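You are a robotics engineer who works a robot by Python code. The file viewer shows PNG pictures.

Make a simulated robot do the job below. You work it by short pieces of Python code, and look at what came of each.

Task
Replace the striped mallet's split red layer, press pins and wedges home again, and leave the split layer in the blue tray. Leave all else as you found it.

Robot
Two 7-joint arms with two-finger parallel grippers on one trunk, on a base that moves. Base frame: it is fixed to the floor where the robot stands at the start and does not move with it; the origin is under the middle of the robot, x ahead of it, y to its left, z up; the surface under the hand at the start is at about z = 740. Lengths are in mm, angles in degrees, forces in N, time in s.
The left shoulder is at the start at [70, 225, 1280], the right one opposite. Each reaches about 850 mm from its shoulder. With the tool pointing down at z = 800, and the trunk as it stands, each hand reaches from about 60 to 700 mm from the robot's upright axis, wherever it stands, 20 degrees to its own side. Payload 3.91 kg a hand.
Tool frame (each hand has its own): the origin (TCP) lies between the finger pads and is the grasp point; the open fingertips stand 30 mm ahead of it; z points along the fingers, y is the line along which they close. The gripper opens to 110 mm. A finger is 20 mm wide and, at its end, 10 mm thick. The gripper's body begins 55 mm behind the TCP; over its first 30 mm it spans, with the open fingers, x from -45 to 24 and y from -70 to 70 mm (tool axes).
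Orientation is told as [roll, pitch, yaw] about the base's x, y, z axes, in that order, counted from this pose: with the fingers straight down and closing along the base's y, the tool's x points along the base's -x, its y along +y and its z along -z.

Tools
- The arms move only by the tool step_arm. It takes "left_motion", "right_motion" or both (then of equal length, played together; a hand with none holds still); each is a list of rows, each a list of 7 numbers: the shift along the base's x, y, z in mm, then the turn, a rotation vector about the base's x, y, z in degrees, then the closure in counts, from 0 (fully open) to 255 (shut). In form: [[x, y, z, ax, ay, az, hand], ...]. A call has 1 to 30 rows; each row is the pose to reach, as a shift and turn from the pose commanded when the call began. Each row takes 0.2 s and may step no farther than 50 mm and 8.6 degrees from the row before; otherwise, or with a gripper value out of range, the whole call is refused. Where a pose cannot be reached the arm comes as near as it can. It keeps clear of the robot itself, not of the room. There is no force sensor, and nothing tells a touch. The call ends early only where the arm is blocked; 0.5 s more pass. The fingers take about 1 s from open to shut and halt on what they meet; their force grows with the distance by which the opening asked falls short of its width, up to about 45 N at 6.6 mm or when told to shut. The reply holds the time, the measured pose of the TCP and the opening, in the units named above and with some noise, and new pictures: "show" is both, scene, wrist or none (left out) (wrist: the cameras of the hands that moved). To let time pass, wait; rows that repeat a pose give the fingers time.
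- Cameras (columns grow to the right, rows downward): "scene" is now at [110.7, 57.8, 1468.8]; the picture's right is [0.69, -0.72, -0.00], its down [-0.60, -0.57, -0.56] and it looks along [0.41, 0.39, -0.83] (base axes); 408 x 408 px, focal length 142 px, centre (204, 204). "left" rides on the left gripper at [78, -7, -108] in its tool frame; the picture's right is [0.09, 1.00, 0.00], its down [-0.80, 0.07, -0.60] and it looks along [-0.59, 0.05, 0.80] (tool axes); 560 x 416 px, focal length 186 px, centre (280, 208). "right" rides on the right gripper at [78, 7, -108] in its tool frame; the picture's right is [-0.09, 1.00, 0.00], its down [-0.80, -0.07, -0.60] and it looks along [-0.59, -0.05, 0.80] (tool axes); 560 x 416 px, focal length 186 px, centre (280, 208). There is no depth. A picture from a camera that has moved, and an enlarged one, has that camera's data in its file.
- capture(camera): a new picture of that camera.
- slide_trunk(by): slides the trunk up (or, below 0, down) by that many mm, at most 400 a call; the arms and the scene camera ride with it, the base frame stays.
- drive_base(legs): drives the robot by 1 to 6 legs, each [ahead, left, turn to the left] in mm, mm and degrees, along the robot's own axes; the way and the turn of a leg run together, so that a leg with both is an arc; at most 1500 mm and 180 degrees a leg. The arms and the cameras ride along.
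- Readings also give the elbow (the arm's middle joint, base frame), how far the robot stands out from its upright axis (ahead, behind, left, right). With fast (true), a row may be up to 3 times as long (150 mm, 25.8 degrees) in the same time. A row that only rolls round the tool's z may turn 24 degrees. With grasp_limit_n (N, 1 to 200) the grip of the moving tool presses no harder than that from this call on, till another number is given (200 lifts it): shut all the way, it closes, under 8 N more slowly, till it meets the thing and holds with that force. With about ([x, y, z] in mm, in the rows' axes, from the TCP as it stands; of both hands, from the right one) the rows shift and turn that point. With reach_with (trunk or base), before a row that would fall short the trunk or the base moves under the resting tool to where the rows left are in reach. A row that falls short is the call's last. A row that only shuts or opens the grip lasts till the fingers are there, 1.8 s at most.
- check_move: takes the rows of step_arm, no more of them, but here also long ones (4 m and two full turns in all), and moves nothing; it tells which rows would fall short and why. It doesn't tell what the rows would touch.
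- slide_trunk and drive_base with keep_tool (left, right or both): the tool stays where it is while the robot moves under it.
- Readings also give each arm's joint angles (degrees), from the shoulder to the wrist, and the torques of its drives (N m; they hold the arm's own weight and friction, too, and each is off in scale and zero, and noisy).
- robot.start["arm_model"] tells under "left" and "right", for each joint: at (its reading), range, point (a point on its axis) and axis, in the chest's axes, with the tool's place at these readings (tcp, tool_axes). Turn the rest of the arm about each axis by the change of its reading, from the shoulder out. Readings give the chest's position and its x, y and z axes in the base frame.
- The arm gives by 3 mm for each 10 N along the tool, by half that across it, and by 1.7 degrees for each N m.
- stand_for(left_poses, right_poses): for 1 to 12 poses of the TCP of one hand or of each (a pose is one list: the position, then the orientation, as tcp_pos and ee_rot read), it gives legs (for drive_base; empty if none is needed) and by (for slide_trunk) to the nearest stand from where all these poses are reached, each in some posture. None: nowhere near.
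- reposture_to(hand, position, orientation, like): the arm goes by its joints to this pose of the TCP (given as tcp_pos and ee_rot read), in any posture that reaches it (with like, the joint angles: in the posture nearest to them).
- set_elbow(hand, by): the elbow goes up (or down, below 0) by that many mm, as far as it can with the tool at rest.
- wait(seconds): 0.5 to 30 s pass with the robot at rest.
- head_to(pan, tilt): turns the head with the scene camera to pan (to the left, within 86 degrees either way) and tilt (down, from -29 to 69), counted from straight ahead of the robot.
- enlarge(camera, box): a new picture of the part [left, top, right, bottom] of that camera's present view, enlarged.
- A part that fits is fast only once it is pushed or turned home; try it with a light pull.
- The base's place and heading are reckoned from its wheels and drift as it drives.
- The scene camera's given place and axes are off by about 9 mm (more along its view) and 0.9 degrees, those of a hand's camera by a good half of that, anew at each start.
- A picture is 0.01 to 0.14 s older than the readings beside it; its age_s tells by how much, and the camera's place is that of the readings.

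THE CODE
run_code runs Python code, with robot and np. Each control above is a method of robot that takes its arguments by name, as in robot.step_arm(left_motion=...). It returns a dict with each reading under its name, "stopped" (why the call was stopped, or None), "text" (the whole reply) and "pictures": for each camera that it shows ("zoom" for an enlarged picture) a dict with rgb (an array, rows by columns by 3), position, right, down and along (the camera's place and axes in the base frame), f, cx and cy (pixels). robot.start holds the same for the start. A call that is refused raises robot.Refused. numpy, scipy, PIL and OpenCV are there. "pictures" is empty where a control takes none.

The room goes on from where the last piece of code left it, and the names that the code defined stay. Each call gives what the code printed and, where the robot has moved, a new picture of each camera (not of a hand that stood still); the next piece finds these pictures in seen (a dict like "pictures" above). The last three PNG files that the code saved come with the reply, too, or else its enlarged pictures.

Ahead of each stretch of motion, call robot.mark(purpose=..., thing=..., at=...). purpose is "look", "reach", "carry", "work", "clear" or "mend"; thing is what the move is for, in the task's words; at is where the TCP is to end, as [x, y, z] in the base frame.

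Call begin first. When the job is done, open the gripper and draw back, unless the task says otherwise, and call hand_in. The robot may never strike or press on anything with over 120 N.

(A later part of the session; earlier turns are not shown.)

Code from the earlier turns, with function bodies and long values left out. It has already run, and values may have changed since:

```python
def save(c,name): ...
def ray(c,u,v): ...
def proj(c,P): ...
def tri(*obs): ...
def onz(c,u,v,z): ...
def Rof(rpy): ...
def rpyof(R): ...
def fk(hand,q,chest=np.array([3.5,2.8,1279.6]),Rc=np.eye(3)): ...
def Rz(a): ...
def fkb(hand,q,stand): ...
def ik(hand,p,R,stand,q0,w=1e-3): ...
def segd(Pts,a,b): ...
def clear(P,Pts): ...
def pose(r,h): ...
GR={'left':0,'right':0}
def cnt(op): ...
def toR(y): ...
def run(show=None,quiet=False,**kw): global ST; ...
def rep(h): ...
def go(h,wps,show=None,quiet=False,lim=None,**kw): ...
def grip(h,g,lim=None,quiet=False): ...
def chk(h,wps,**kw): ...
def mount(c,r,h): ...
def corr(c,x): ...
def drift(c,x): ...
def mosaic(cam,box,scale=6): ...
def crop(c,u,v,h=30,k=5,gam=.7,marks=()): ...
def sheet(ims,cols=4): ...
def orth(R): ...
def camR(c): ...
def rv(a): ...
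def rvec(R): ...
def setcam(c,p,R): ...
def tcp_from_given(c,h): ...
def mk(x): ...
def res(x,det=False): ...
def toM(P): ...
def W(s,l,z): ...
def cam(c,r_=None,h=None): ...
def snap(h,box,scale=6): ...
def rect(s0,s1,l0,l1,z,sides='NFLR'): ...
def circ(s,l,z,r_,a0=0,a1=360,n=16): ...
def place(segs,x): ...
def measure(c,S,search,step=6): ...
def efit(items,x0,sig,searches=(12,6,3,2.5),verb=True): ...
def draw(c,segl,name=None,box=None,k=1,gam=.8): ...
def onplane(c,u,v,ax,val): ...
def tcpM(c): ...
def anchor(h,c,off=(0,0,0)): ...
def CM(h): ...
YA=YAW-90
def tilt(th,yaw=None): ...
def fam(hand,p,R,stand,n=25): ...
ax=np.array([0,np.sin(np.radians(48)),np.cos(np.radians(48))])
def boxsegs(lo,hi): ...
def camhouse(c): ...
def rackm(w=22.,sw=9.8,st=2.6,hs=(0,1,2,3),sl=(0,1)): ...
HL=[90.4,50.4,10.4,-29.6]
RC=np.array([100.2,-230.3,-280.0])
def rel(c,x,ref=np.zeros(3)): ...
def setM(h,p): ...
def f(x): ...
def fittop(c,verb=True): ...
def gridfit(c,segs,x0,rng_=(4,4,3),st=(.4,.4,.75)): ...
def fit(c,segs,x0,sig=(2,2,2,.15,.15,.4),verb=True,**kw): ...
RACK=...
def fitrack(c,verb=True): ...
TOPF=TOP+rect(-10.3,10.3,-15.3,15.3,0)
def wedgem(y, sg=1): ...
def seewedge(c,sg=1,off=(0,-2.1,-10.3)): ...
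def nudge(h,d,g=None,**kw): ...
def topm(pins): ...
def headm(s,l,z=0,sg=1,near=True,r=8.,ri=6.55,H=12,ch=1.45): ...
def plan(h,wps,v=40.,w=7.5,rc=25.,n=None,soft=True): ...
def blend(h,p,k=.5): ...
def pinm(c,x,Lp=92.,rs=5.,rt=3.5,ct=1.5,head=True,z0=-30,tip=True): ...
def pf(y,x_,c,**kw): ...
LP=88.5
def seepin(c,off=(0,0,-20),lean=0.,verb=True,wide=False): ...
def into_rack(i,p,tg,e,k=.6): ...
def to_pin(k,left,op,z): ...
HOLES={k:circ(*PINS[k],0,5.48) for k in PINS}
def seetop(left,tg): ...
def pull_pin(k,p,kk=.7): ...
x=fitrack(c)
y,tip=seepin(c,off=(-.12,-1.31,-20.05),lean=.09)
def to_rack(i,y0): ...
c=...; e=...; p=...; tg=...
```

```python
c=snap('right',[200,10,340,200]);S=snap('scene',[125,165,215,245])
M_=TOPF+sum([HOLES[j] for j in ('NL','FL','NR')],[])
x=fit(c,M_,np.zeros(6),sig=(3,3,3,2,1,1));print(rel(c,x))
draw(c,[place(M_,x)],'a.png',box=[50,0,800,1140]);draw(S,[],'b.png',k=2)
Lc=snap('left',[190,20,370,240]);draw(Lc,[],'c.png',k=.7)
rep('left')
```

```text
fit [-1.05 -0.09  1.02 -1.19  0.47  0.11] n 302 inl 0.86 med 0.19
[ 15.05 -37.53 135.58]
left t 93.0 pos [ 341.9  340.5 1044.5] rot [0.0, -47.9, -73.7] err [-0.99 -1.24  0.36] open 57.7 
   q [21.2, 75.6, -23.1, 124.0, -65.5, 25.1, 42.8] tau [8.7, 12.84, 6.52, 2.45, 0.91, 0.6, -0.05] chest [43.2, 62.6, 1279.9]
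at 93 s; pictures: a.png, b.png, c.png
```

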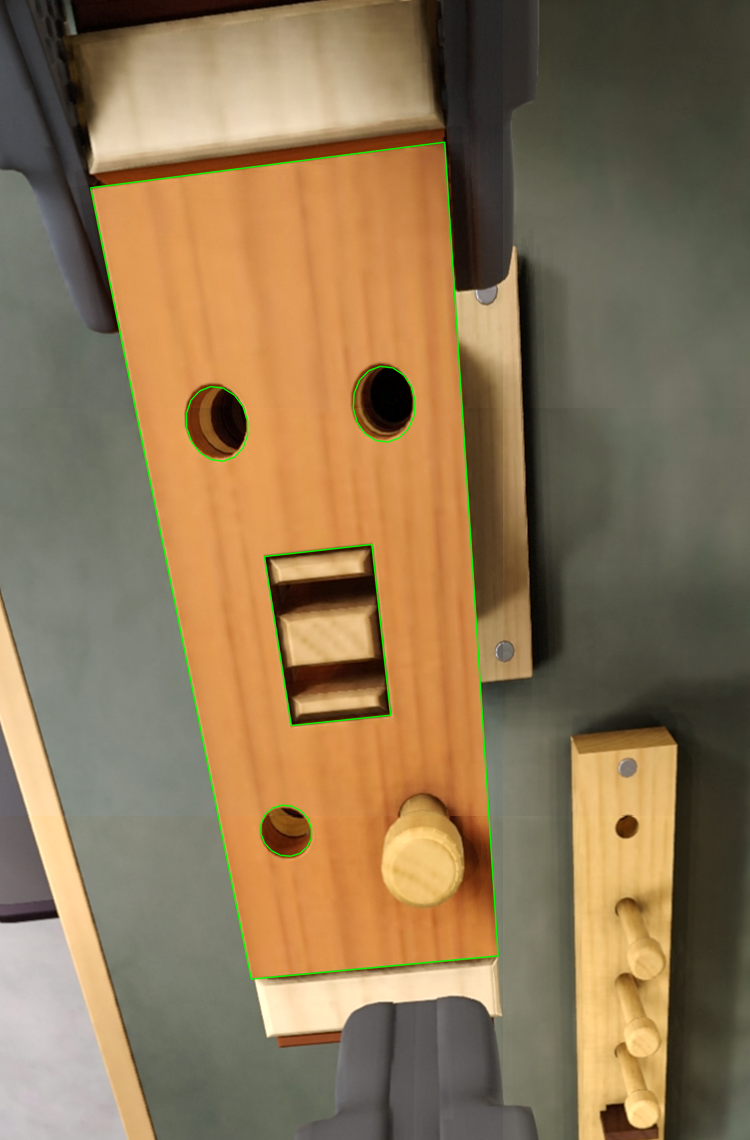

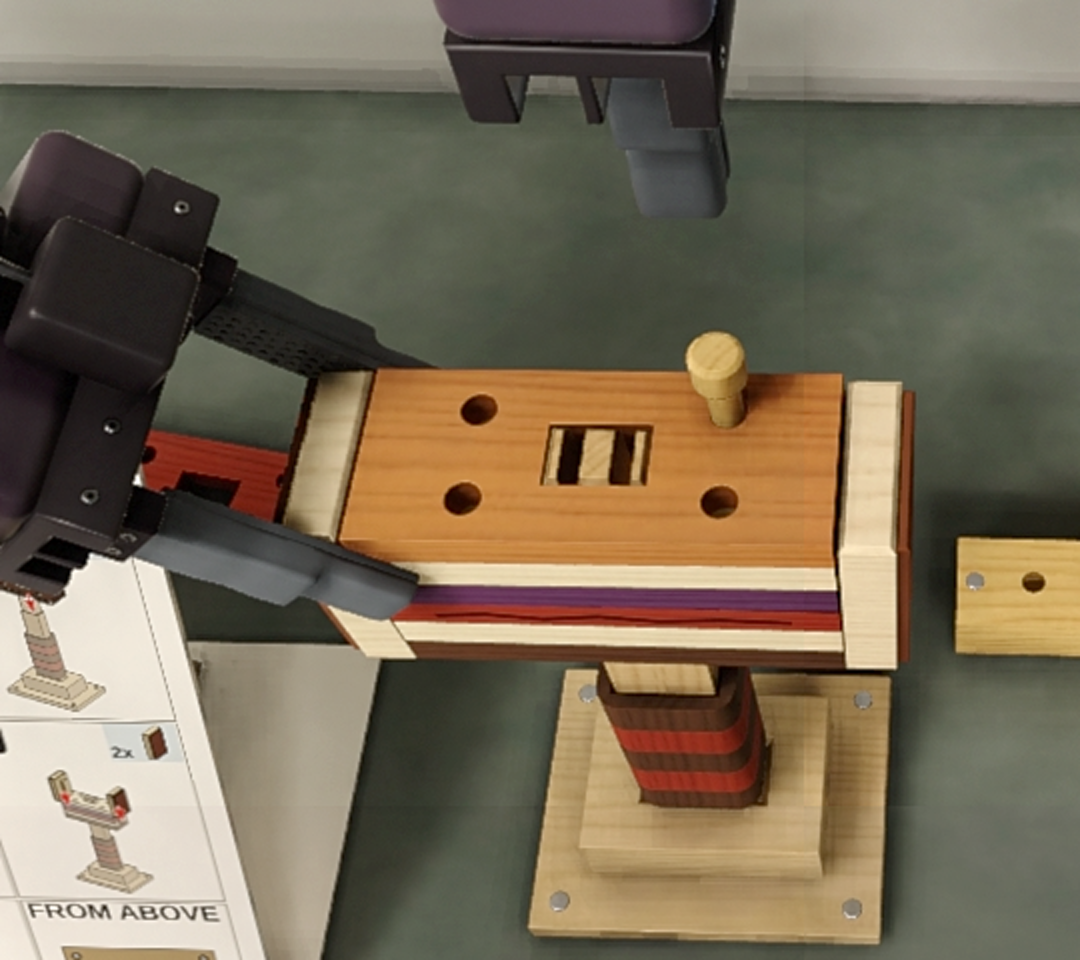

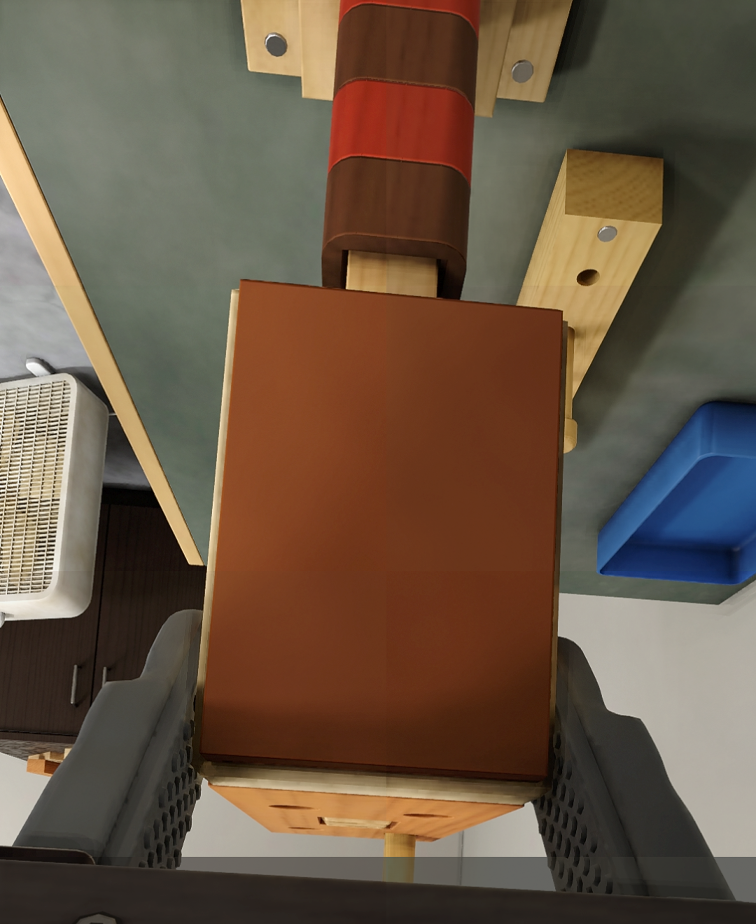

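```python
p=rel(c,x);print(tcpM(c)[0]);blend('right',tcpM(c)[0],.5)
robot.mark(purpose='mend',thing="last pin, which slipped from the fingers",at=W(14.5,-37,70).tolist())
rowsR=plan('right',[(W(14.5,-37,110),None,cnt(20)),(W(14.5,-37,72),None,cnt(30))],v=15)
run(left=[[0,0,0,0,0,0,cnt(72)]]*len(rowsR),right=rowsR)
c=snap('right',[190,20,370,230]);S=snap('scene',[125,165,215,245])
x=fit(c,M_,np.zeros(6),sig=(3,3,3,1,1,1));p=rel(c,x);print(p)
draw(c,[place(M_,x)],'a.png',box=[150,0,950,1260],k=.8);draw(S,[],'b.png',k=1.5)
```

```text
[ 14.   -37.62 136.59]
left t 95.2 pos [ 342.4  340.6 1044.7] rot [-0.1, -48.0, -73.6] err [-0.49 -1.14  0.56] open 71.5 
   q [21.4, 75.4, -23.1, 123.9, -65.6, 25.1, 42.8] tau [9.12, 12.6, 6.52, 2.02, 0.9, 0.45, -0.07] chest [43.4, 62.7, 1279.9]
right t 95.2 pos [ 390.4  232.3 1124. ] rot [-0.3, 0.3, -73.7] err [-0.16  0.55  1.86] open 30.1 
   q [128.6, 3.0, -108.0, 102.5, -65.3, 34.3, -77.8] tau [13.45, 5.86, 6.7, -5.32, 0.11, 0.16, -0.15] chest [43.4, 62.7, 1279.9]
fit [-0.79 -0.09  0.55 -0.26  0.38  0.1 ] n 335 inl 0.81 med 0.29
[ 15.14 -35.89  73.4 ]
at 95 s; pictures: scene, right, left, a.png, b.png
```

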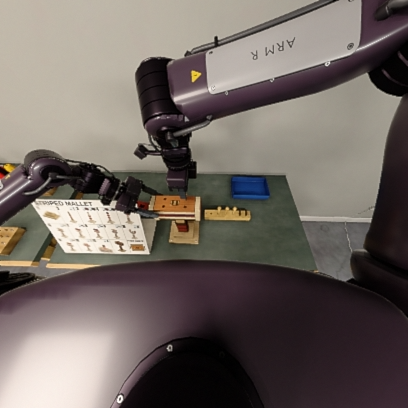

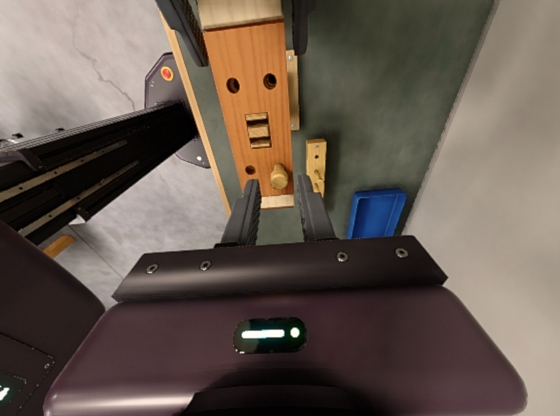

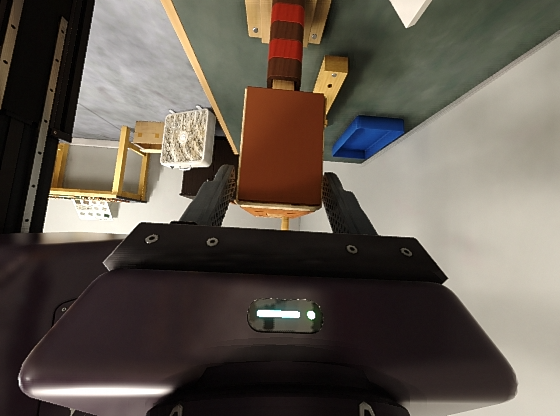

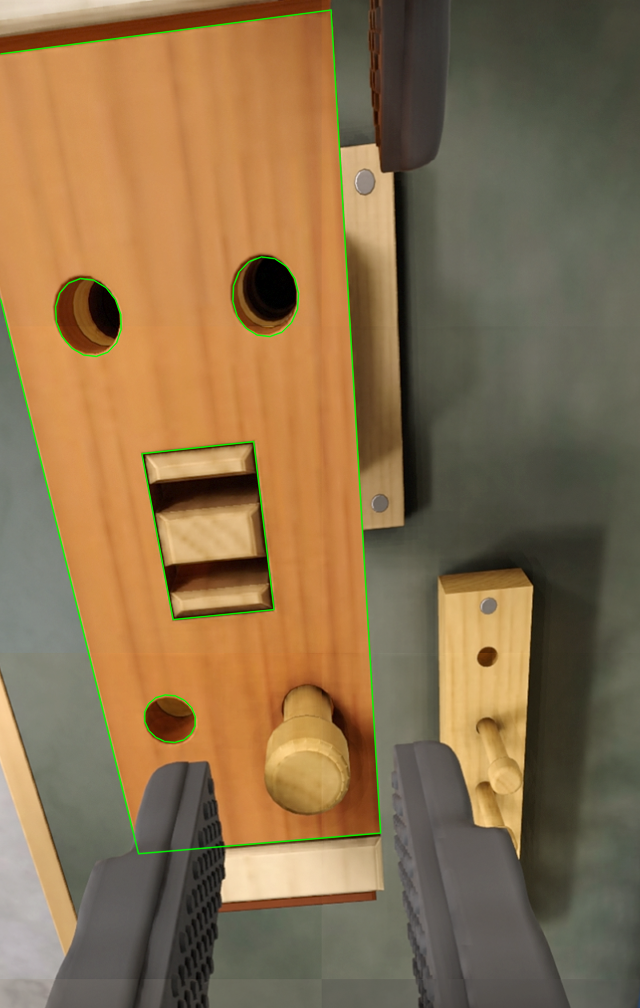

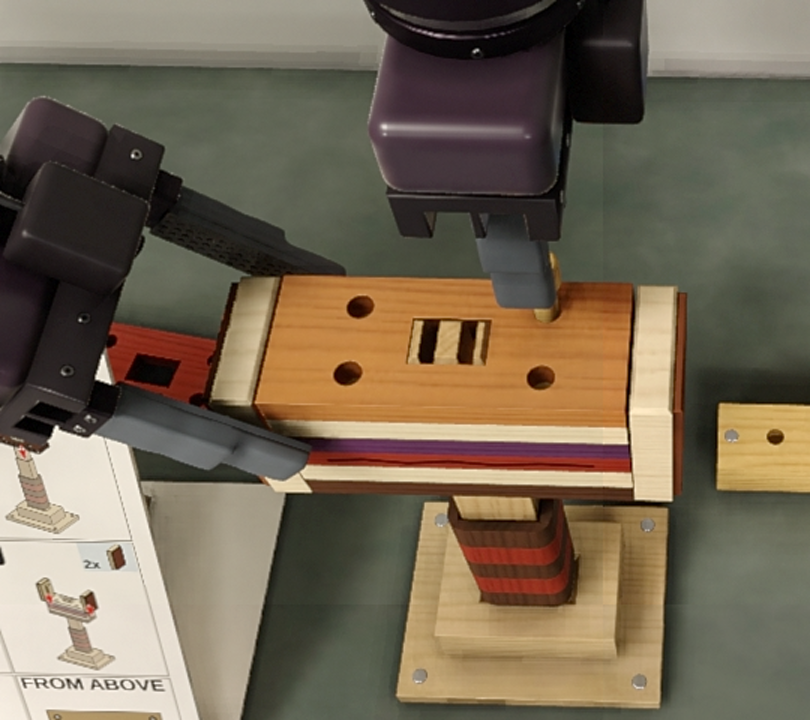

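```python
def headonly(c,y): return pinm(c,y,Lp=40,tip=False,z0=-24)
best=None
for z in np.arange(26,40,1.):
    S_=headonly(c,np.r_[x[0]+15.2,x[1]-37,z,0,0]);m=measure(c,S_,4)
    U=proj(c,S_)[m[:,0].astype(int)];d=U[:,1]-U[:,0];d/=np.linalg.norm(d,axis=1)[:,None];e=m[:,1:]-U[:,0]
    sc=np.exp(-((e[:,1]*d[:,0]-e[:,0]*d[:,1])/2)**2).sum()
    if best is None or sc>best[0]: best=(sc,z)
y=efit([(c,lambda y:headonly(c,y))],np.r_[x[0]+15.2,x[1]-37,best[1],0,0],[.5,.4,1,.3,.3],searches=(5,3,2))
top=y[:3]-x[:3];print(top)
blend('right',p,.6);tg=np.array([top[0],top[1],top[2]+16])
go('right',[(W(*tg),None,cnt(26))],n=5);grip('right',255)
go('right',[(W(tg[0],tg[1],tg[2]+22),None,None)],n=6)
c=snap('right',[190,20,370,230]);S=snap('scene',[125,165,215,245])
x=fit(c,M_,np.zeros(6),sig=(3,3,3,1,1,1));p=rel(c,x);print(p,p-CM('right'))
t=tcpM(c)[0];y=efit([(c,lambda y:pinm(c,y,Lp=50,tip=False))],np.r_[t+[0,0,-16],0,0],[.5,1,1,1,.5],searches=(8,5,3,2));print(y[:3]-t)
draw(c,[place(M_,x),pinm(c,y,Lp=50,tip=False)],'a.png',box=[150,0,950,1260],k=.8);draw(S,[],'b.png',k=1.5)
```

```text
fit [ 14.27 -37.27  33.58   0.36   0.01] n 45 inl 0.96 med 0.27
[ 15.05 -37.17  33.03]
right t 96.5 pos [ 391.   231.9 1098.6] rot [0.0, 0.1, -73.7] err [-0.13  0.16 -0.56] open 25.8 
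   q [126.0, 2.4, -109.5, 103.2, -63.8, 30.8, -76.9] tau [13.57, 6.63, 6.46, -4.71, 0.17, 0.0, -0.21] chest [43.4, 62.9, 1279.9]
right t 97.3 pos [ 391.1  233.3 1097.9] rot [0.0, 0.1, -73.7] err [-0.03  1.56 -1.26] open 14.1 
   q [126.0, 2.2, -109.6, 103.1, -63.8, 30.8, -77.0] tau [14.33, 6.1, 6.88, -4.62, 0.11, 0.08, -0.12] chest [43.3, 62.9, 1279.9]
right t 98.7 pos [ 390.3  232.  1119.1] rot [0.0, 0.1, -73.7] err [-0.83  0.26 -2.06] open 14.0 
   q [128.2, 3.0, -107.9, 102.9, -65.4, 33.4, -77.4] tau [16.89, 7.73, 8.24, -6.36, -0.23, 0.09, -0.15] chest [44.9, 64.3, 1279.1]
fit [-2.94 -2.39  0.21 -0.54 -0.4  -0.05] n 163 inl 0.72 med 0.36
[ 17.11 -33.46  68.71] [ 2.06  3.71 -2.32]
fit [ 14.51 -34.9   52.84  -1.54   0.77] n 35 inl 0.83 med 0.40
[  0.34   0.96 -16.08]
at 99 s; pictures: scene, right, a.png, b.png
```

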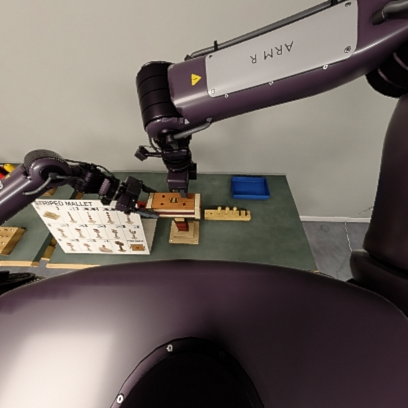

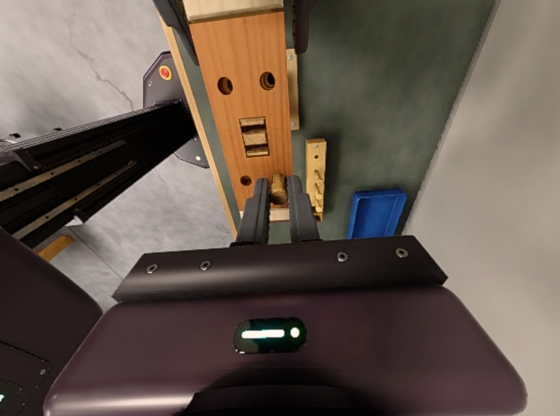

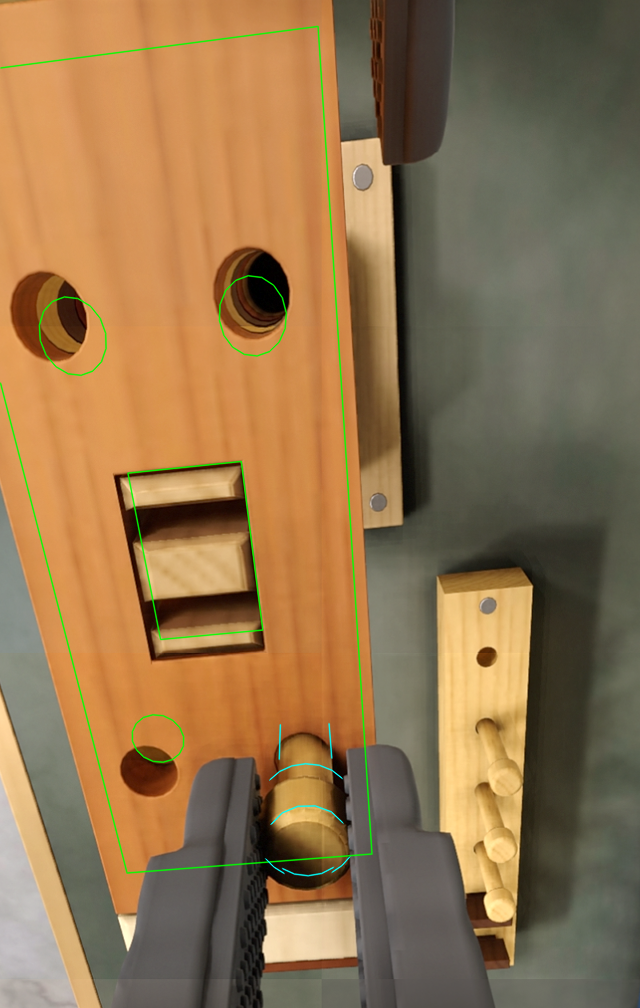

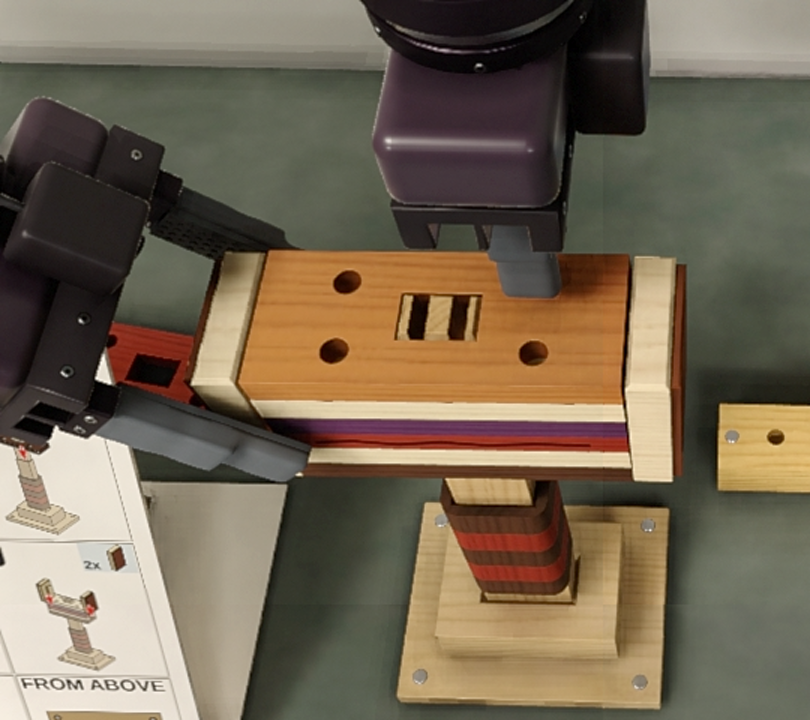

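```python
robot.mark(purpose='mend',thing="set the lifted mallet back down in its stand",at=W(*tg).tolist())
go('right',[(W(tg[0],tg[1],tg[2]-.5),None,None)],n=6)
c=snap('right',[190,20,370,230]);S=snap('scene',[125,165,215,245])
x=fit(c,M_,np.zeros(6),sig=(3,3,3,1,1,1));p=rel(c,x);print(p,p-CM('right'))
t=tcpM(c)[0];y=efit([(c,lambda y:pinm(c,y,Lp=36,tip=False,z0=-24))],np.r_[t+[0,0,-16],0,0],[.5,1,1,1,.5],searches=(8,5,3,2));print(y[:3]-t,y[:3]-x[:3])
draw(c,[place(M_,x),pinm(c,y,Lp=36,tip=False,z0=-24)],'a.png',box=[150,0,950,1260],k=.8);draw(S,[],'b.png',k=1.5)
```

```text
right t 100.1 pos [ 390.9  233.  1100.5] rot [-0.1, 0.2, -73.7] err [-0.23  1.26  1.84] open 14.0 
   q [126.0, 2.6, -109.3, 103.3, -64.1, 30.8, -77.0] tau [14.84, 7.23, 7.07, -5.76, -0.15, 0.01, -0.19] chest [44.7, 64.2, 1279.2]
fit [-0.69  0.77  1.8  -1.77 -1.07  0.23] n 330 inl 0.75 med 0.29
[ 15.4  -36.84  48.3 ] [ 0.34  0.33 -0.23]
fit [ 14.71 -35.19  33.75  -1.21   0.21] n 34 inl 0.62 med 0.72
[  0.     0.87 -16.35] [ 15.4  -35.97  31.95]
at 100 s; pictures: scene, right, a.png, b.png
```

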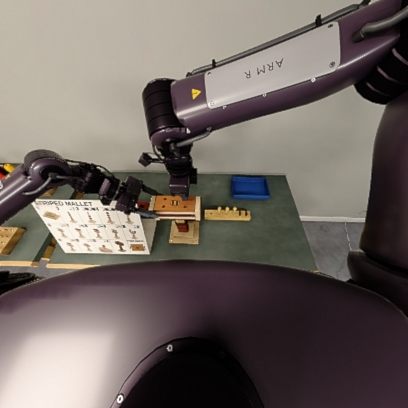

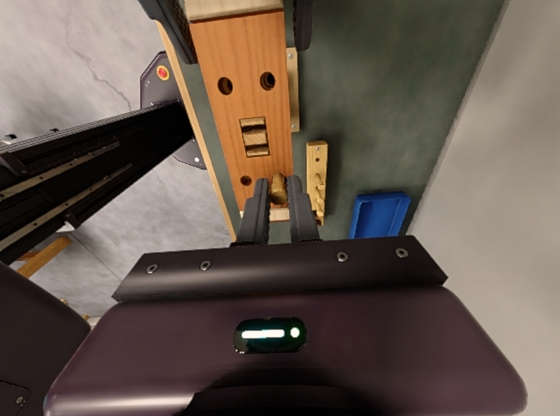

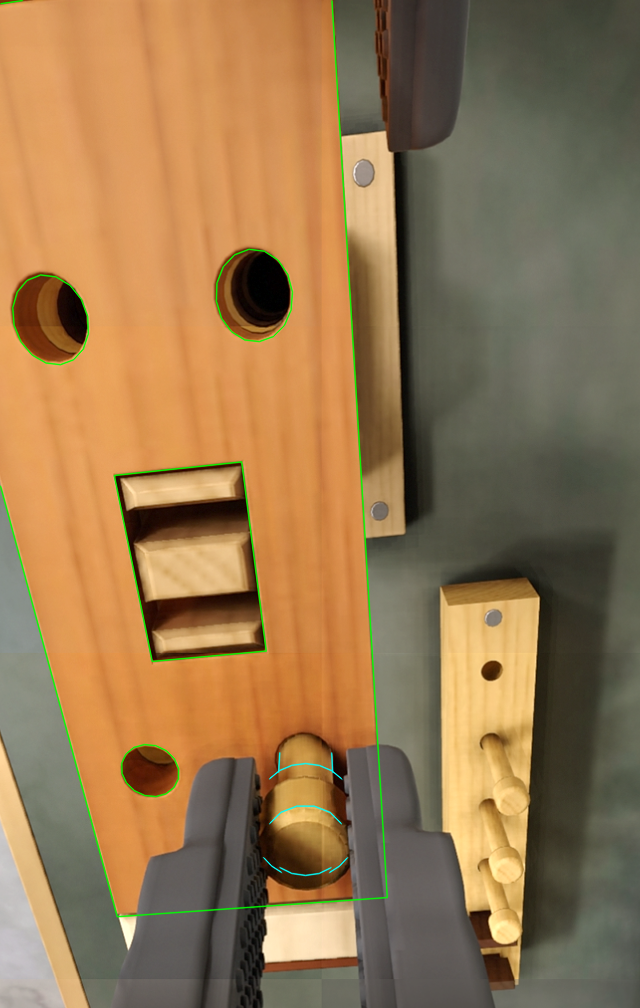

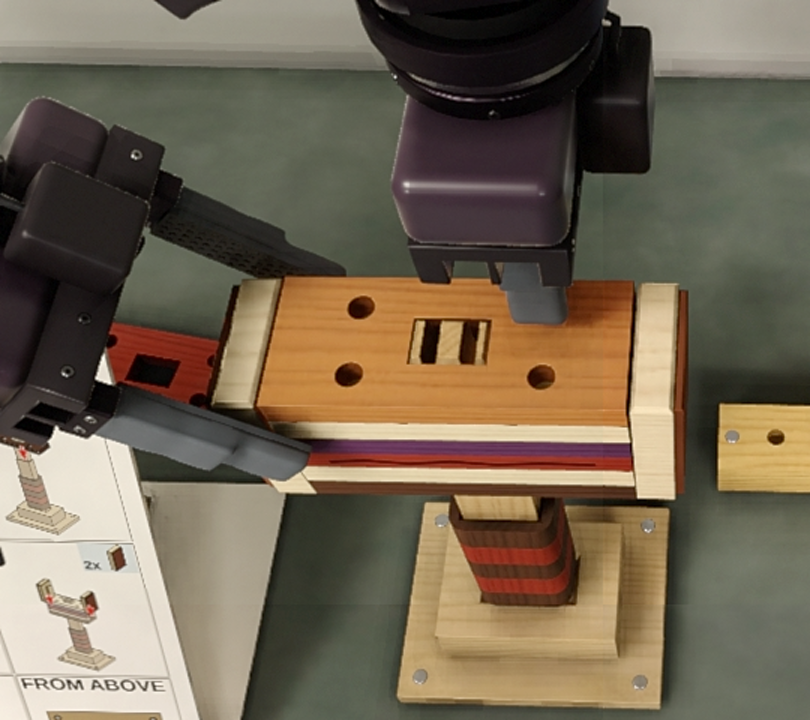

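```python
print(tcpM(Lc),CM('left'))
setM('left',[-.5,80.8,-5.5])
HP2=np.array([-.6,12.3,4.1])
rowsL=plan('left',[(W(*HP2),None,cnt(72))],v=16)
q=CM('right');rowsR=plan('right',[(W(q[0]-.3,q[1]-.6,q[2]-4.5),None,None)],n=3);rowsR+=[rowsR[-1]]*(len(rowsL)-3)
t=robot.check_move(left_motion=rowsL,right_motion=rowsR)['text'];print(t)
if 'every row' in t:
    robot.mark(purpose='mend',thing="hold the top layer flat beside the last pin",at=W(*HP2).tolist())
    run(left=rowsL,right=rowsR)
    c=snap('right',[190,20,370,230]);S=snap('scene',[125,165,215,245])
    x=fit(c,M_,np.zeros(6),sig=(3,3,3,1,1,1));p=rel(c,x);print(p,p-CM('right'))
    draw(c,[place(M_,x)],'a.png',box=[150,0,950,1260],k=.8);draw(S,[],'b.png',k=1.5)
```

```text
(array([-1.59, 81.64, -5.4 ]), array([ -0.  , -47.86, -90.17])) [-0. 82. -6.]
every row is in reach
left t 102.3 pos [ 360.7  276.  1055. ] rot [0.0, -48.0, -73.6] err [-1.39  1.26  0.76] open 71.5 
   q [30.1, 62.5, -28.6, 127.0, -70.8, 14.6, 51.6] tau [9.88, 9.36, 6.04, 2.96, 0.98, 0.37, -0.02] chest [43.4, 62.5, 1280.5]
right t 102.3 pos [ 391.5  232.  1097.6] rot [0.1, 0.1, -73.8] err [0.48 0.92 3.44] open 14.0 
   q [125.8, 2.4, -109.4, 103.3, -64.1, 30.6, -76.9] tau [12.76, 5.13, 6.19, -4.18, 0.28, 0.2, -0.17] chest [43.4, 62.5, 1280.5]
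fit [ 0.58 -0.26 -0.15 -0.42 -0.37  0.08] n 243 inl 0.82 med 0.35
[ 15.04 -36.93  47.36] [0.29 0.85 3.33]
at 102 s; pictures: scene, left, a.png, b.png
```

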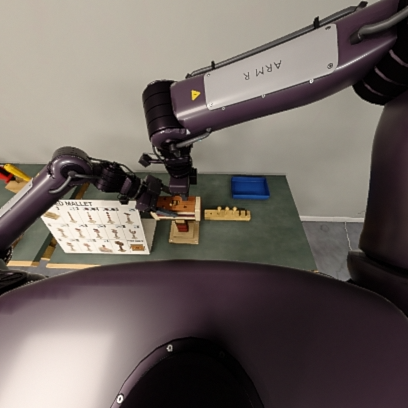

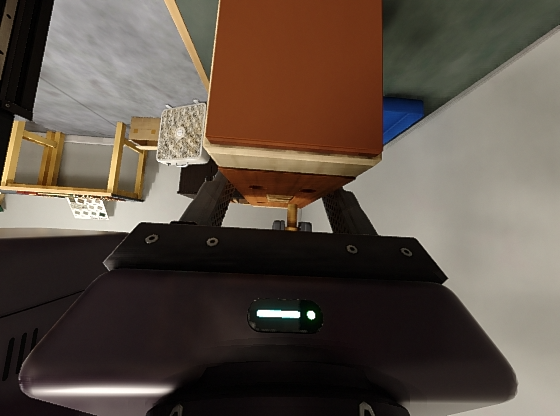

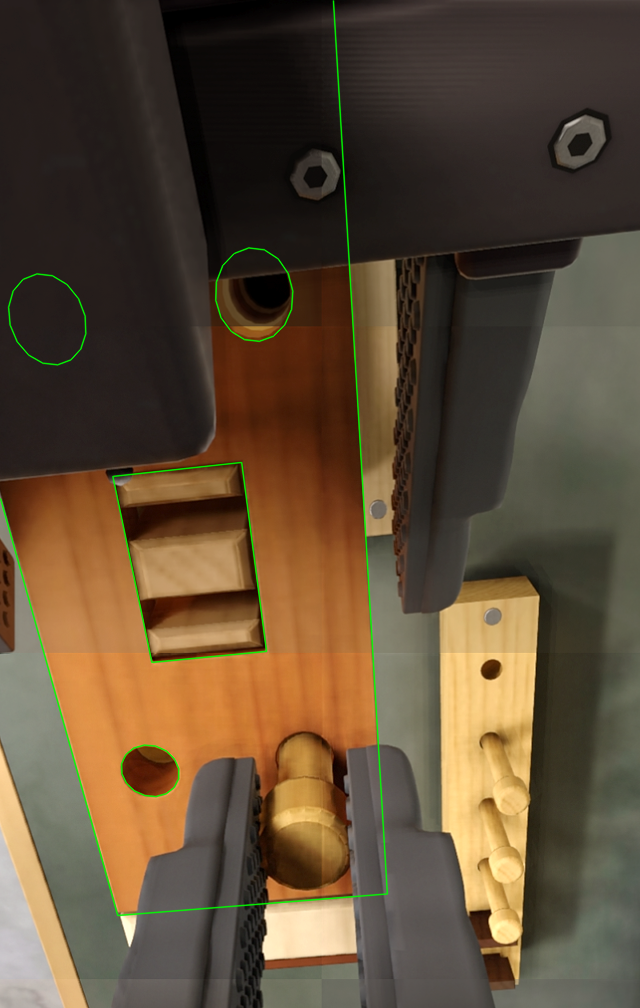

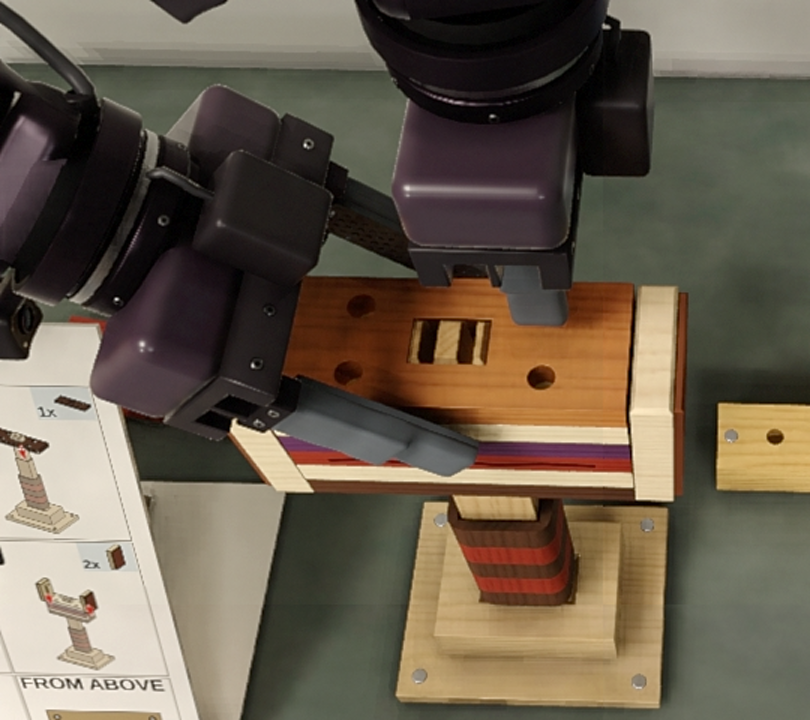

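```python
nudge('left',[1.2,0,0],g=cnt(64),n=1,quiet=True);grip('left',255)
q=CM('right');print(q)
robot.mark(purpose='work',thing="pull out the last pin",at=W(15,-37,140).tolist())
go('right',[(W(15.,-37.3,58),None,None)],n=6);rep('left')
c=snap('right',[190,20,370,230]);S=snap('scene',[125,165,215,245])
M2_=rect(-29,29,-70,10,0,'NFR')+rect(-10.3,10.3,-15.3,15.3,0)+HOLES['NR']
x=fit(c,M2_,np.zeros(6),sig=(3,3,3,.3,.3,1),rng_=(3,3,5));p=rel(c,x);print(p,p-CM('right'))
t=tcpM(c)[0];y=efit([(c,lambda y:pinm(c,y,Lp=40,tip=False,z0=-24))],np.r_[t+[0,-.5,-17],0,0],[.5,1,1,1,.5],searches=(8,5,3,2));print(y[:3]-t,y[:3]-x[:3])
draw(c,[place(M2_,x),pinm(c,y,Lp=40,tip=False,z0=-24)],'a.png',box=[150,400,950,1260],k=.8);draw(S,[],'b.png',k=1.5)
```

```text
left t 104.0 pos [ 362.2  277.4 1055.9] rot [-0.4, -48.0, -73.5] err [-1.04  2.32  1.66] open 57.2 
   q [30.6, 62.1, -28.8, 126.5, -71.2, 14.7, 51.4] tau [11.13, 7.88, 6.63, 2.65, 1.19, 0.35, 0.0] chest [43.5, 62.5, 1280.5]
[ 14.75 -37.77  44.03]
right t 105.4 pos [ 392.1  232.7 1105.4] rot [0.0, 0.0, -73.8] err [ 0.98  1.1  -2.74] open 14.0 
   q [126.7, 2.8, -108.7, 103.2, -64.8, 31.6, -77.2] tau [16.88, 6.94, 8.91, -6.25, 0.02, 0.43, -0.16] chest [44.4, 64.0, 1279.3]
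left t 105.4 pos [ 363.8  275.7 1055.4] rot [0.1, -48.6, -73.7] err [0.56 0.62 1.16] open 57.2 
   q [29.8, 62.6, -28.3, 126.8, -70.3, 15.0, 51.3] tau [9.05, 9.55, 5.05, 1.73, 0.65, -0.12, 0.04] chest [44.4, 64.0, 1279.3]
fit [ 1.43  0.07  1.64 -1.18 -0.65  0.18] n 232 inl 0.84 med 0.23
[ 14.41 -36.85  54.11] [-0.59  0.45 -3.89]
fit [ 15.88 -36.33  40.22  -1.18  -0.1 ] n 38 inl 0.71 med 0.42
[  0.04   0.45 -15.53] [ 14.45 -36.4   38.58]
at 105 s; pictures: scene, right, left, a.png, b.png
```

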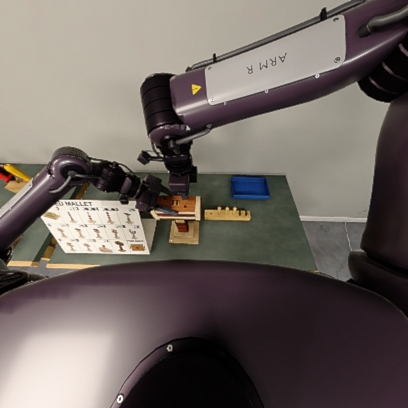

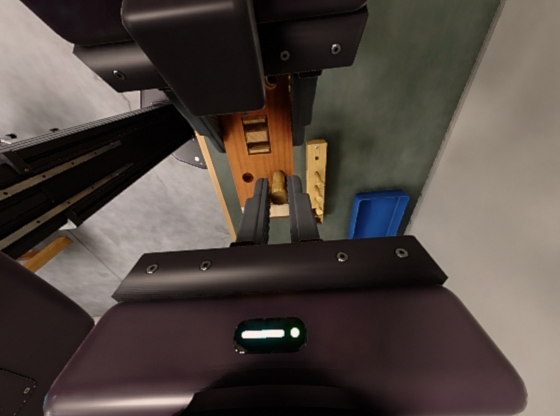

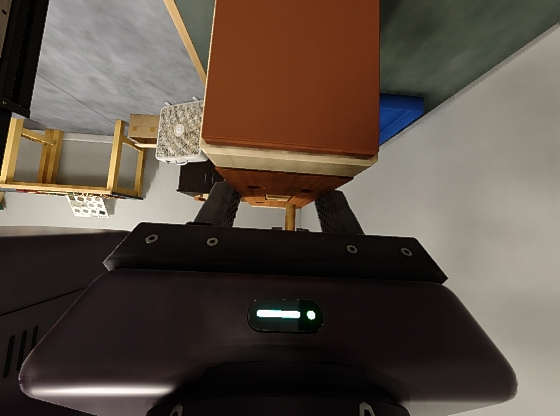

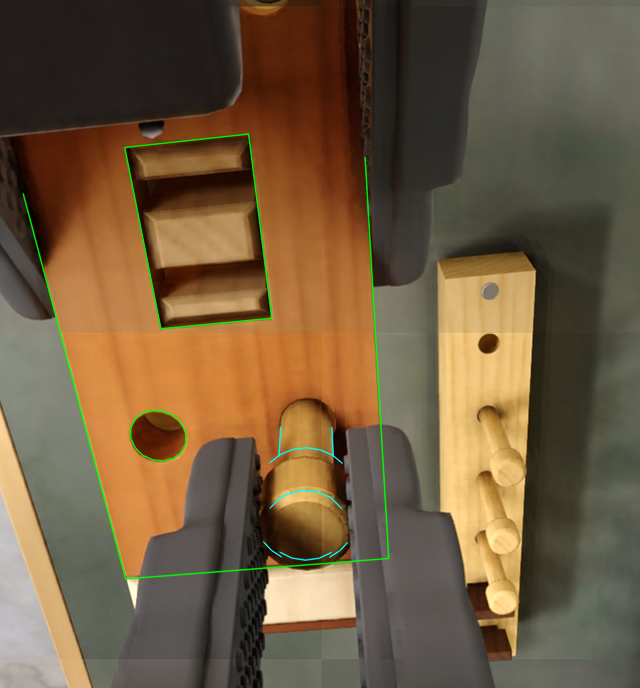

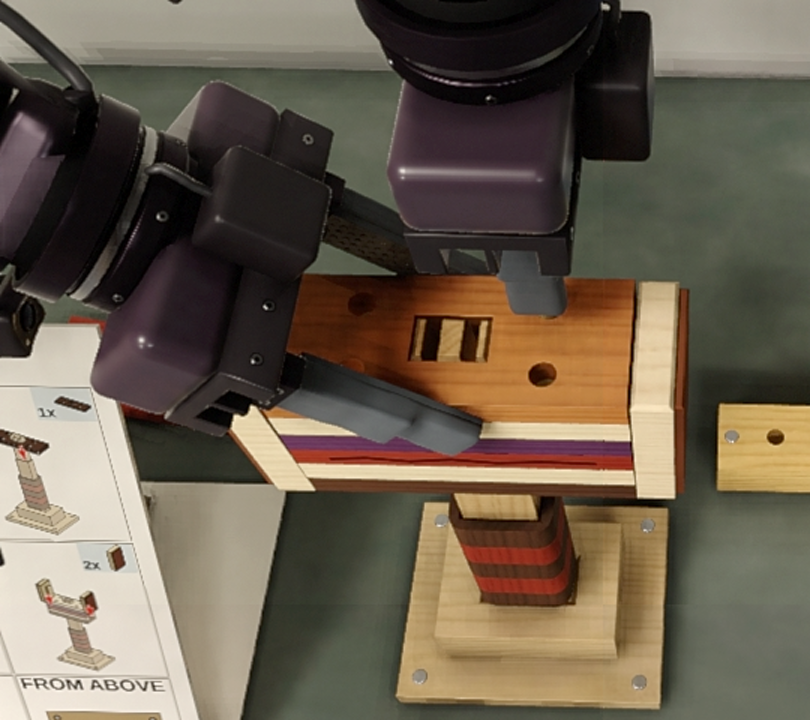

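```python
go('right',[(W(15.3,-37.3,130),None,None)],v=9,soft=False);rep('left')
c=snap('right',[190,20,370,230]);S=snap('scene',[125,165,215,245])
x=fit(c,M2_+HOLES['FR'],np.zeros(6),sig=(3,3,3,.3,.3,1),rng_=(3,3,5));p=rel(c,x);print(p,p-CM('right'))
y,tip=seepin(c,off=(0,-1.5,-17),lean=0)
draw(c,[place(M2_+HOLES['FR'],x),pinm(c,y,Lp=LP)],'a.png',box=[250,500,850,1260],k=1.2);draw(S,[],'b.png',k=1.5)
```

```text
right t 107.7 pos [ 392.3  231.  1181.5] rot [-0.1, 0.1, -73.7] err [ 0.89 -0.69  1.36] open 14.0 
   q [135.1, 3.9, -105.4, 99.8, -69.3, 42.1, -81.2] tau [13.49, 6.33, 6.37, -6.21, 0.03, 0.2, -0.2] chest [43.3, 61.9, 1279.6]
left t 107.7 pos [ 362.8  276.9 1055.1] rot [-0.2, -48.1, -73.3] err [-0.44  1.82  0.86] open 57.2 
   q [30.3, 62.2, -28.8, 126.6, -70.9, 14.5, 51.5] tau [10.31, 8.74, 5.89, 2.74, 0.94, 0.32, 0.0] chest [43.3, 61.9, 1279.6]
fit [ 0.81 -0.87 -0.82  0.11  0.09  0.17] n 223 inl 0.86 med 0.23
[ 14.96 -37.38 131.59] [-0.34 -0.08  1.59]
fit [ 15.62 -39.63 115.28   1.    -0.12] n 88 inl 0.90 med 0.19
pin top [ -0.15  -1.38 -15.48] lean [ 1.   -0.12] tip [   0.04    0.16 -103.97]
at 108 s; pictures: scene, right, a.png, b.png
```

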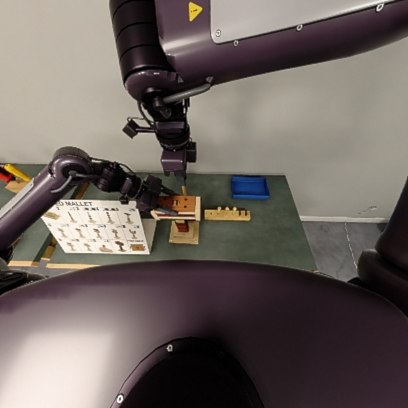

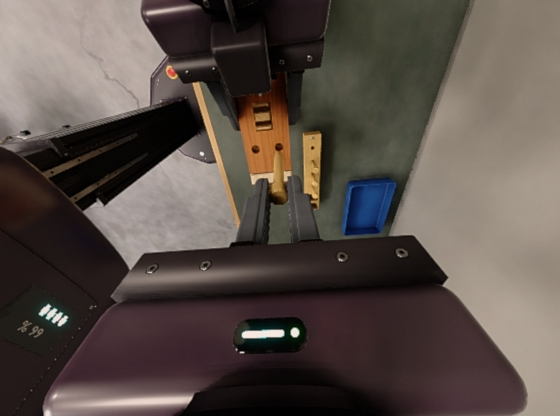

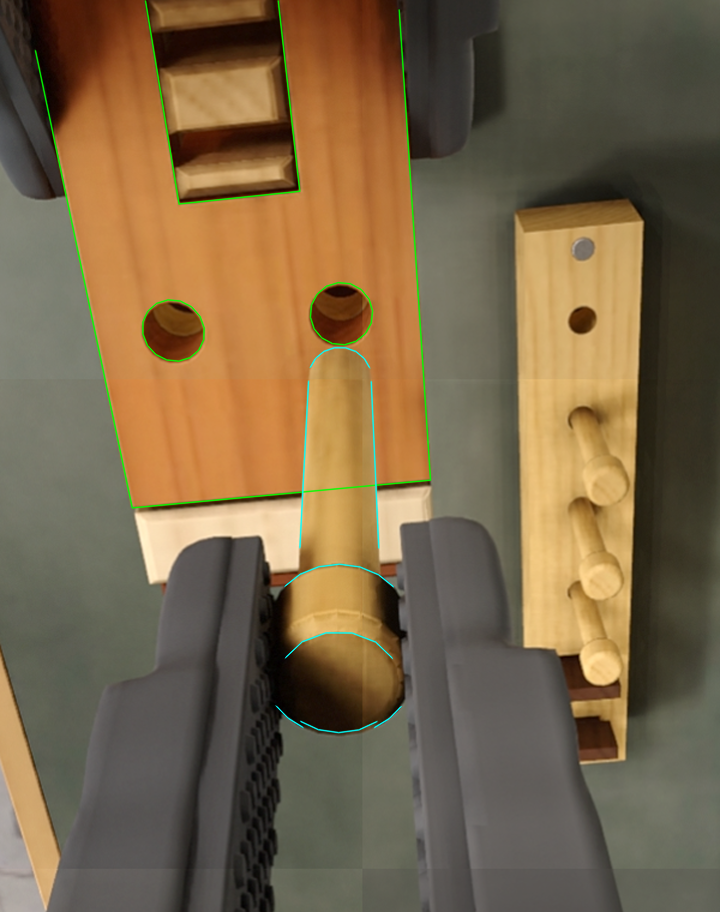

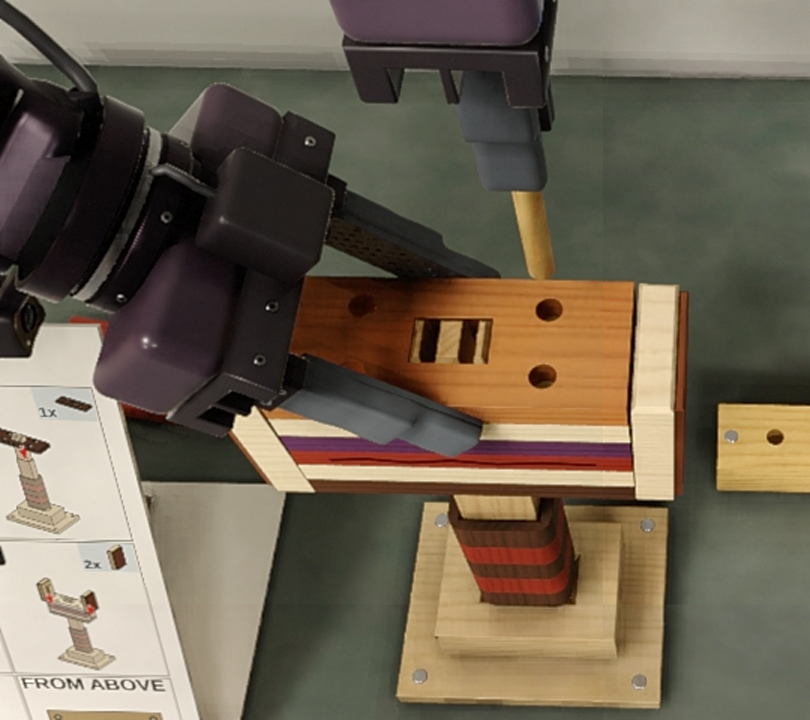

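```python
blend('right',p,.5);setM('right',CM('right')+[0,0,1.5]);q=CM('right')
tg=np.array([RC[0]+.1,RC[1]+HL[0],-280+104+7])
rowsR=plan('right',[(W(tg[0],tg[1],q[2]+3),None,None),(W(*tg),None,None)],v=36,rc=[50])
SP=np.array([146.6,263.9,-299.3]);SPY=-9.6
ql=CM('left');GR['left']=cnt(80)
rowsL=[[0,0,0,0,0,0,cnt(80)]]*4+plan('left',[(W(*(ql+95*ax)),None,None),(W(SP[0],SP[1],90),YA+SPY,None)],v=36,w=6,rc=30,soft=False)
N=max(len(rowsL),len(rowsR));rowsL+=[rowsL[-1]]*(N-len(rowsL));rowsR+=[rowsR[-1]]*(N-len(rowsR))
t=robot.check_move(left_motion=rowsL,right_motion=rowsR)['text'];print(t,N)
if 'every row' in t:
    robot.mark(purpose='carry',thing="last pin to the rack; left hand lets go of the head",at=W(tg[0],tg[1],tg[2]-30).tolist())
    run(left=rowsL,right=rowsR)
    c=snap('right',[215,40,345,215]);x=fitrack(c);p=rel(c,x,RC);print('tcp err',p-tg)
    y,tip=seepin(c,off=(-.15,-1.38,-15.48),lean=1.);e=tip-(x[:3]+[0,HL[0],0]);print('tip - hole',e)
    draw(c,[place(RACK,x),pinm(c,y,Lp=LP)],'a.png',box=[200,450,600,1050])
    draw(snap('scene',[150,130,270,240]),[],'b.png')
```

```text
every row is in reach 17
left t 112.4 pos [ 430.4  558.8 1140.3] rot [0.0, -0.2, -83.0] err [-1.44  1.03  0.16] open 80.0 
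   q [133.9, 47.0, -134.4, 85.8, -82.7, 28.7, 18.9] tau [15.68, -7.5, 6.22, -2.94, 0.1, -0.08, 0.01] chest [45.0, 62.5, 1279.6]
right t 112.4 pos [502.4 155.8 876.5] rot [-0.1, 0.0, -73.7] err [ 0.37 -1.63 -4.64] open 14.0 
   q [99.6, 8.9, -130.8, 89.7, -50.6, 9.5, -98.0] tau [17.9, 2.58, 6.7, -2.48, 0.1, 0.13, -0.17] chest [45.0, 62.5, 1279.6]
fit [  99.65 -230.62 -280.15    0.02    0.01    0.06] n 103 inl 0.90 med 0.08
tcp err [-0.37 -1.78 -5.1 ]
fit [  99.23 -143.5  -189.85    0.97   -0.11] n 87 inl 0.83 med 0.20
pin top [ -0.14  -1.49 -15.6 ] lean [ 0.97 -0.11] tip [   0.03    0.   -104.09]
tip - hole [-0.24 -1.78  1.81]
at 112 s; pictures: scene, right, left, a.png, b.png
```

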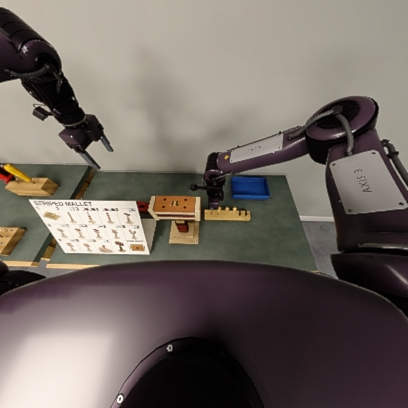

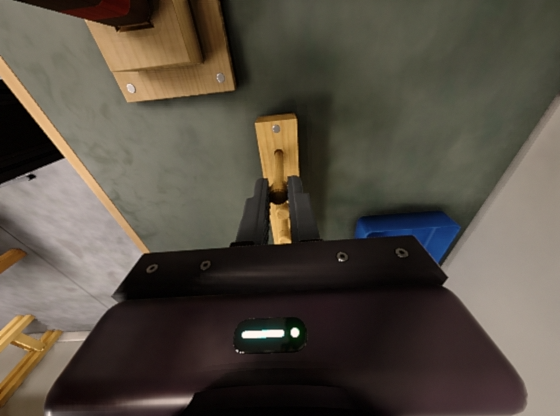

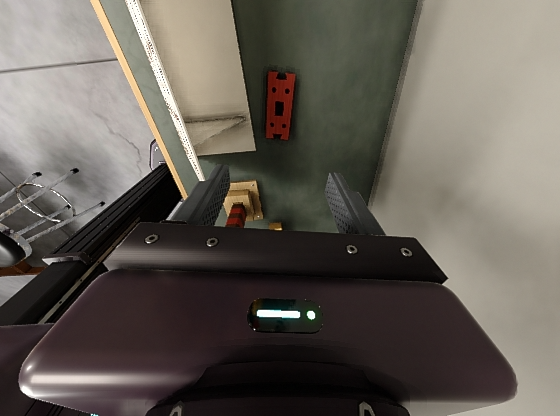

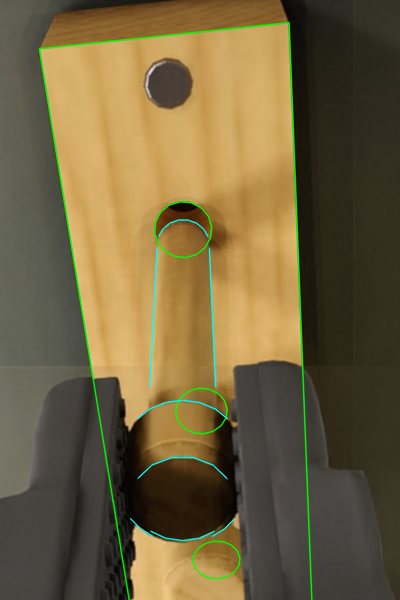

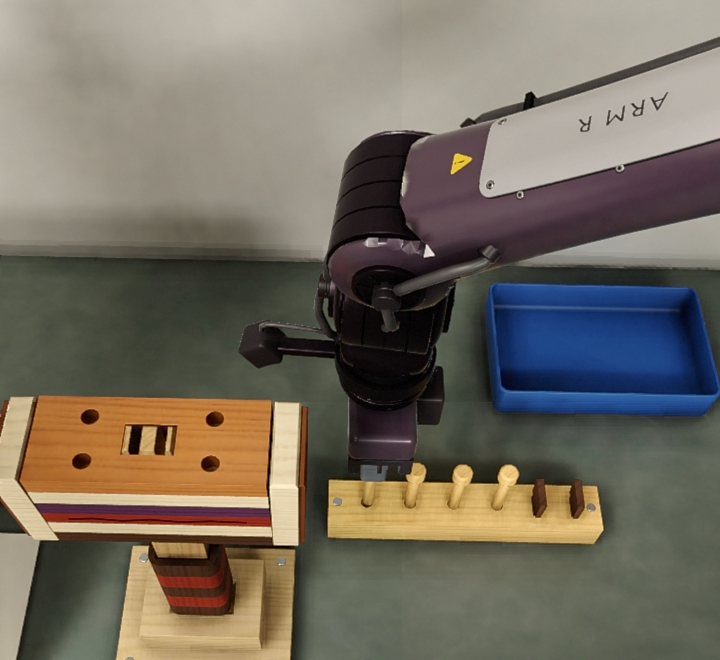

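```python
setM('right',p)
go('right',[(W(p[0]+.2,p[1]+1.5,p[2]+.3),None,None),(W(p[0]+.2,p[1]+1.5,p[2]-1.8-23),None,None)],v=[1.5,5],rc=.5,soft=False)
c=snap('right',[215,40,345,215]);x=fitrack(c);p=rel(c,x,RC);print('tcp err',p-CM('right'))
t=tcpM(c)[0]
y=efit([(c,lambda y:pinm(c,y,Lp=LP-25,tip=False))],np.r_[t+[0,-1.5,-15.6],1,0],[.5,1,.7,1.5,.5],searches=(6,4,2.5,2));print('pin top',y[:3]-t,y[3:],'above rack',y[2]-x[2])
draw(c,[place(RACK,x),pinm(c,y,Lp=LP-25,tip=False)],'a.png',box=[200,450,600,1050])
LSP=snap('left',[240,55,320,150]);draw(LSP,[],'b.png',k=1.5)
```

```text
right t 114.4 pos [501.1 157.6 851.6] rot [-0.1, 0.0, -73.7] err [-0.84  0.49  0.37] open 14.0 
   q [95.3, 8.8, -129.1, 86.3, -51.9, 7.4, -100.5] tau [17.88, 2.28, 6.65, -2.4, 0.22, -0.05, -0.16] chest [44.7, 61.8, 1274.9]
fit [  98.7  -230.72 -280.04    0.05    0.01    0.01] n 86 inl 0.88 med 0.08
tcp err [1.02 0.78 1.  ]
fit [  99.5  -141.23 -213.38    1.07    0.07] n 64 inl 0.78 med 0.35
pin top [ -0.14  -1.4  -15.43] [1.07 0.07] above rack 66.65896355067855
at 114 s; pictures: scene, right, a.png, b.png
```

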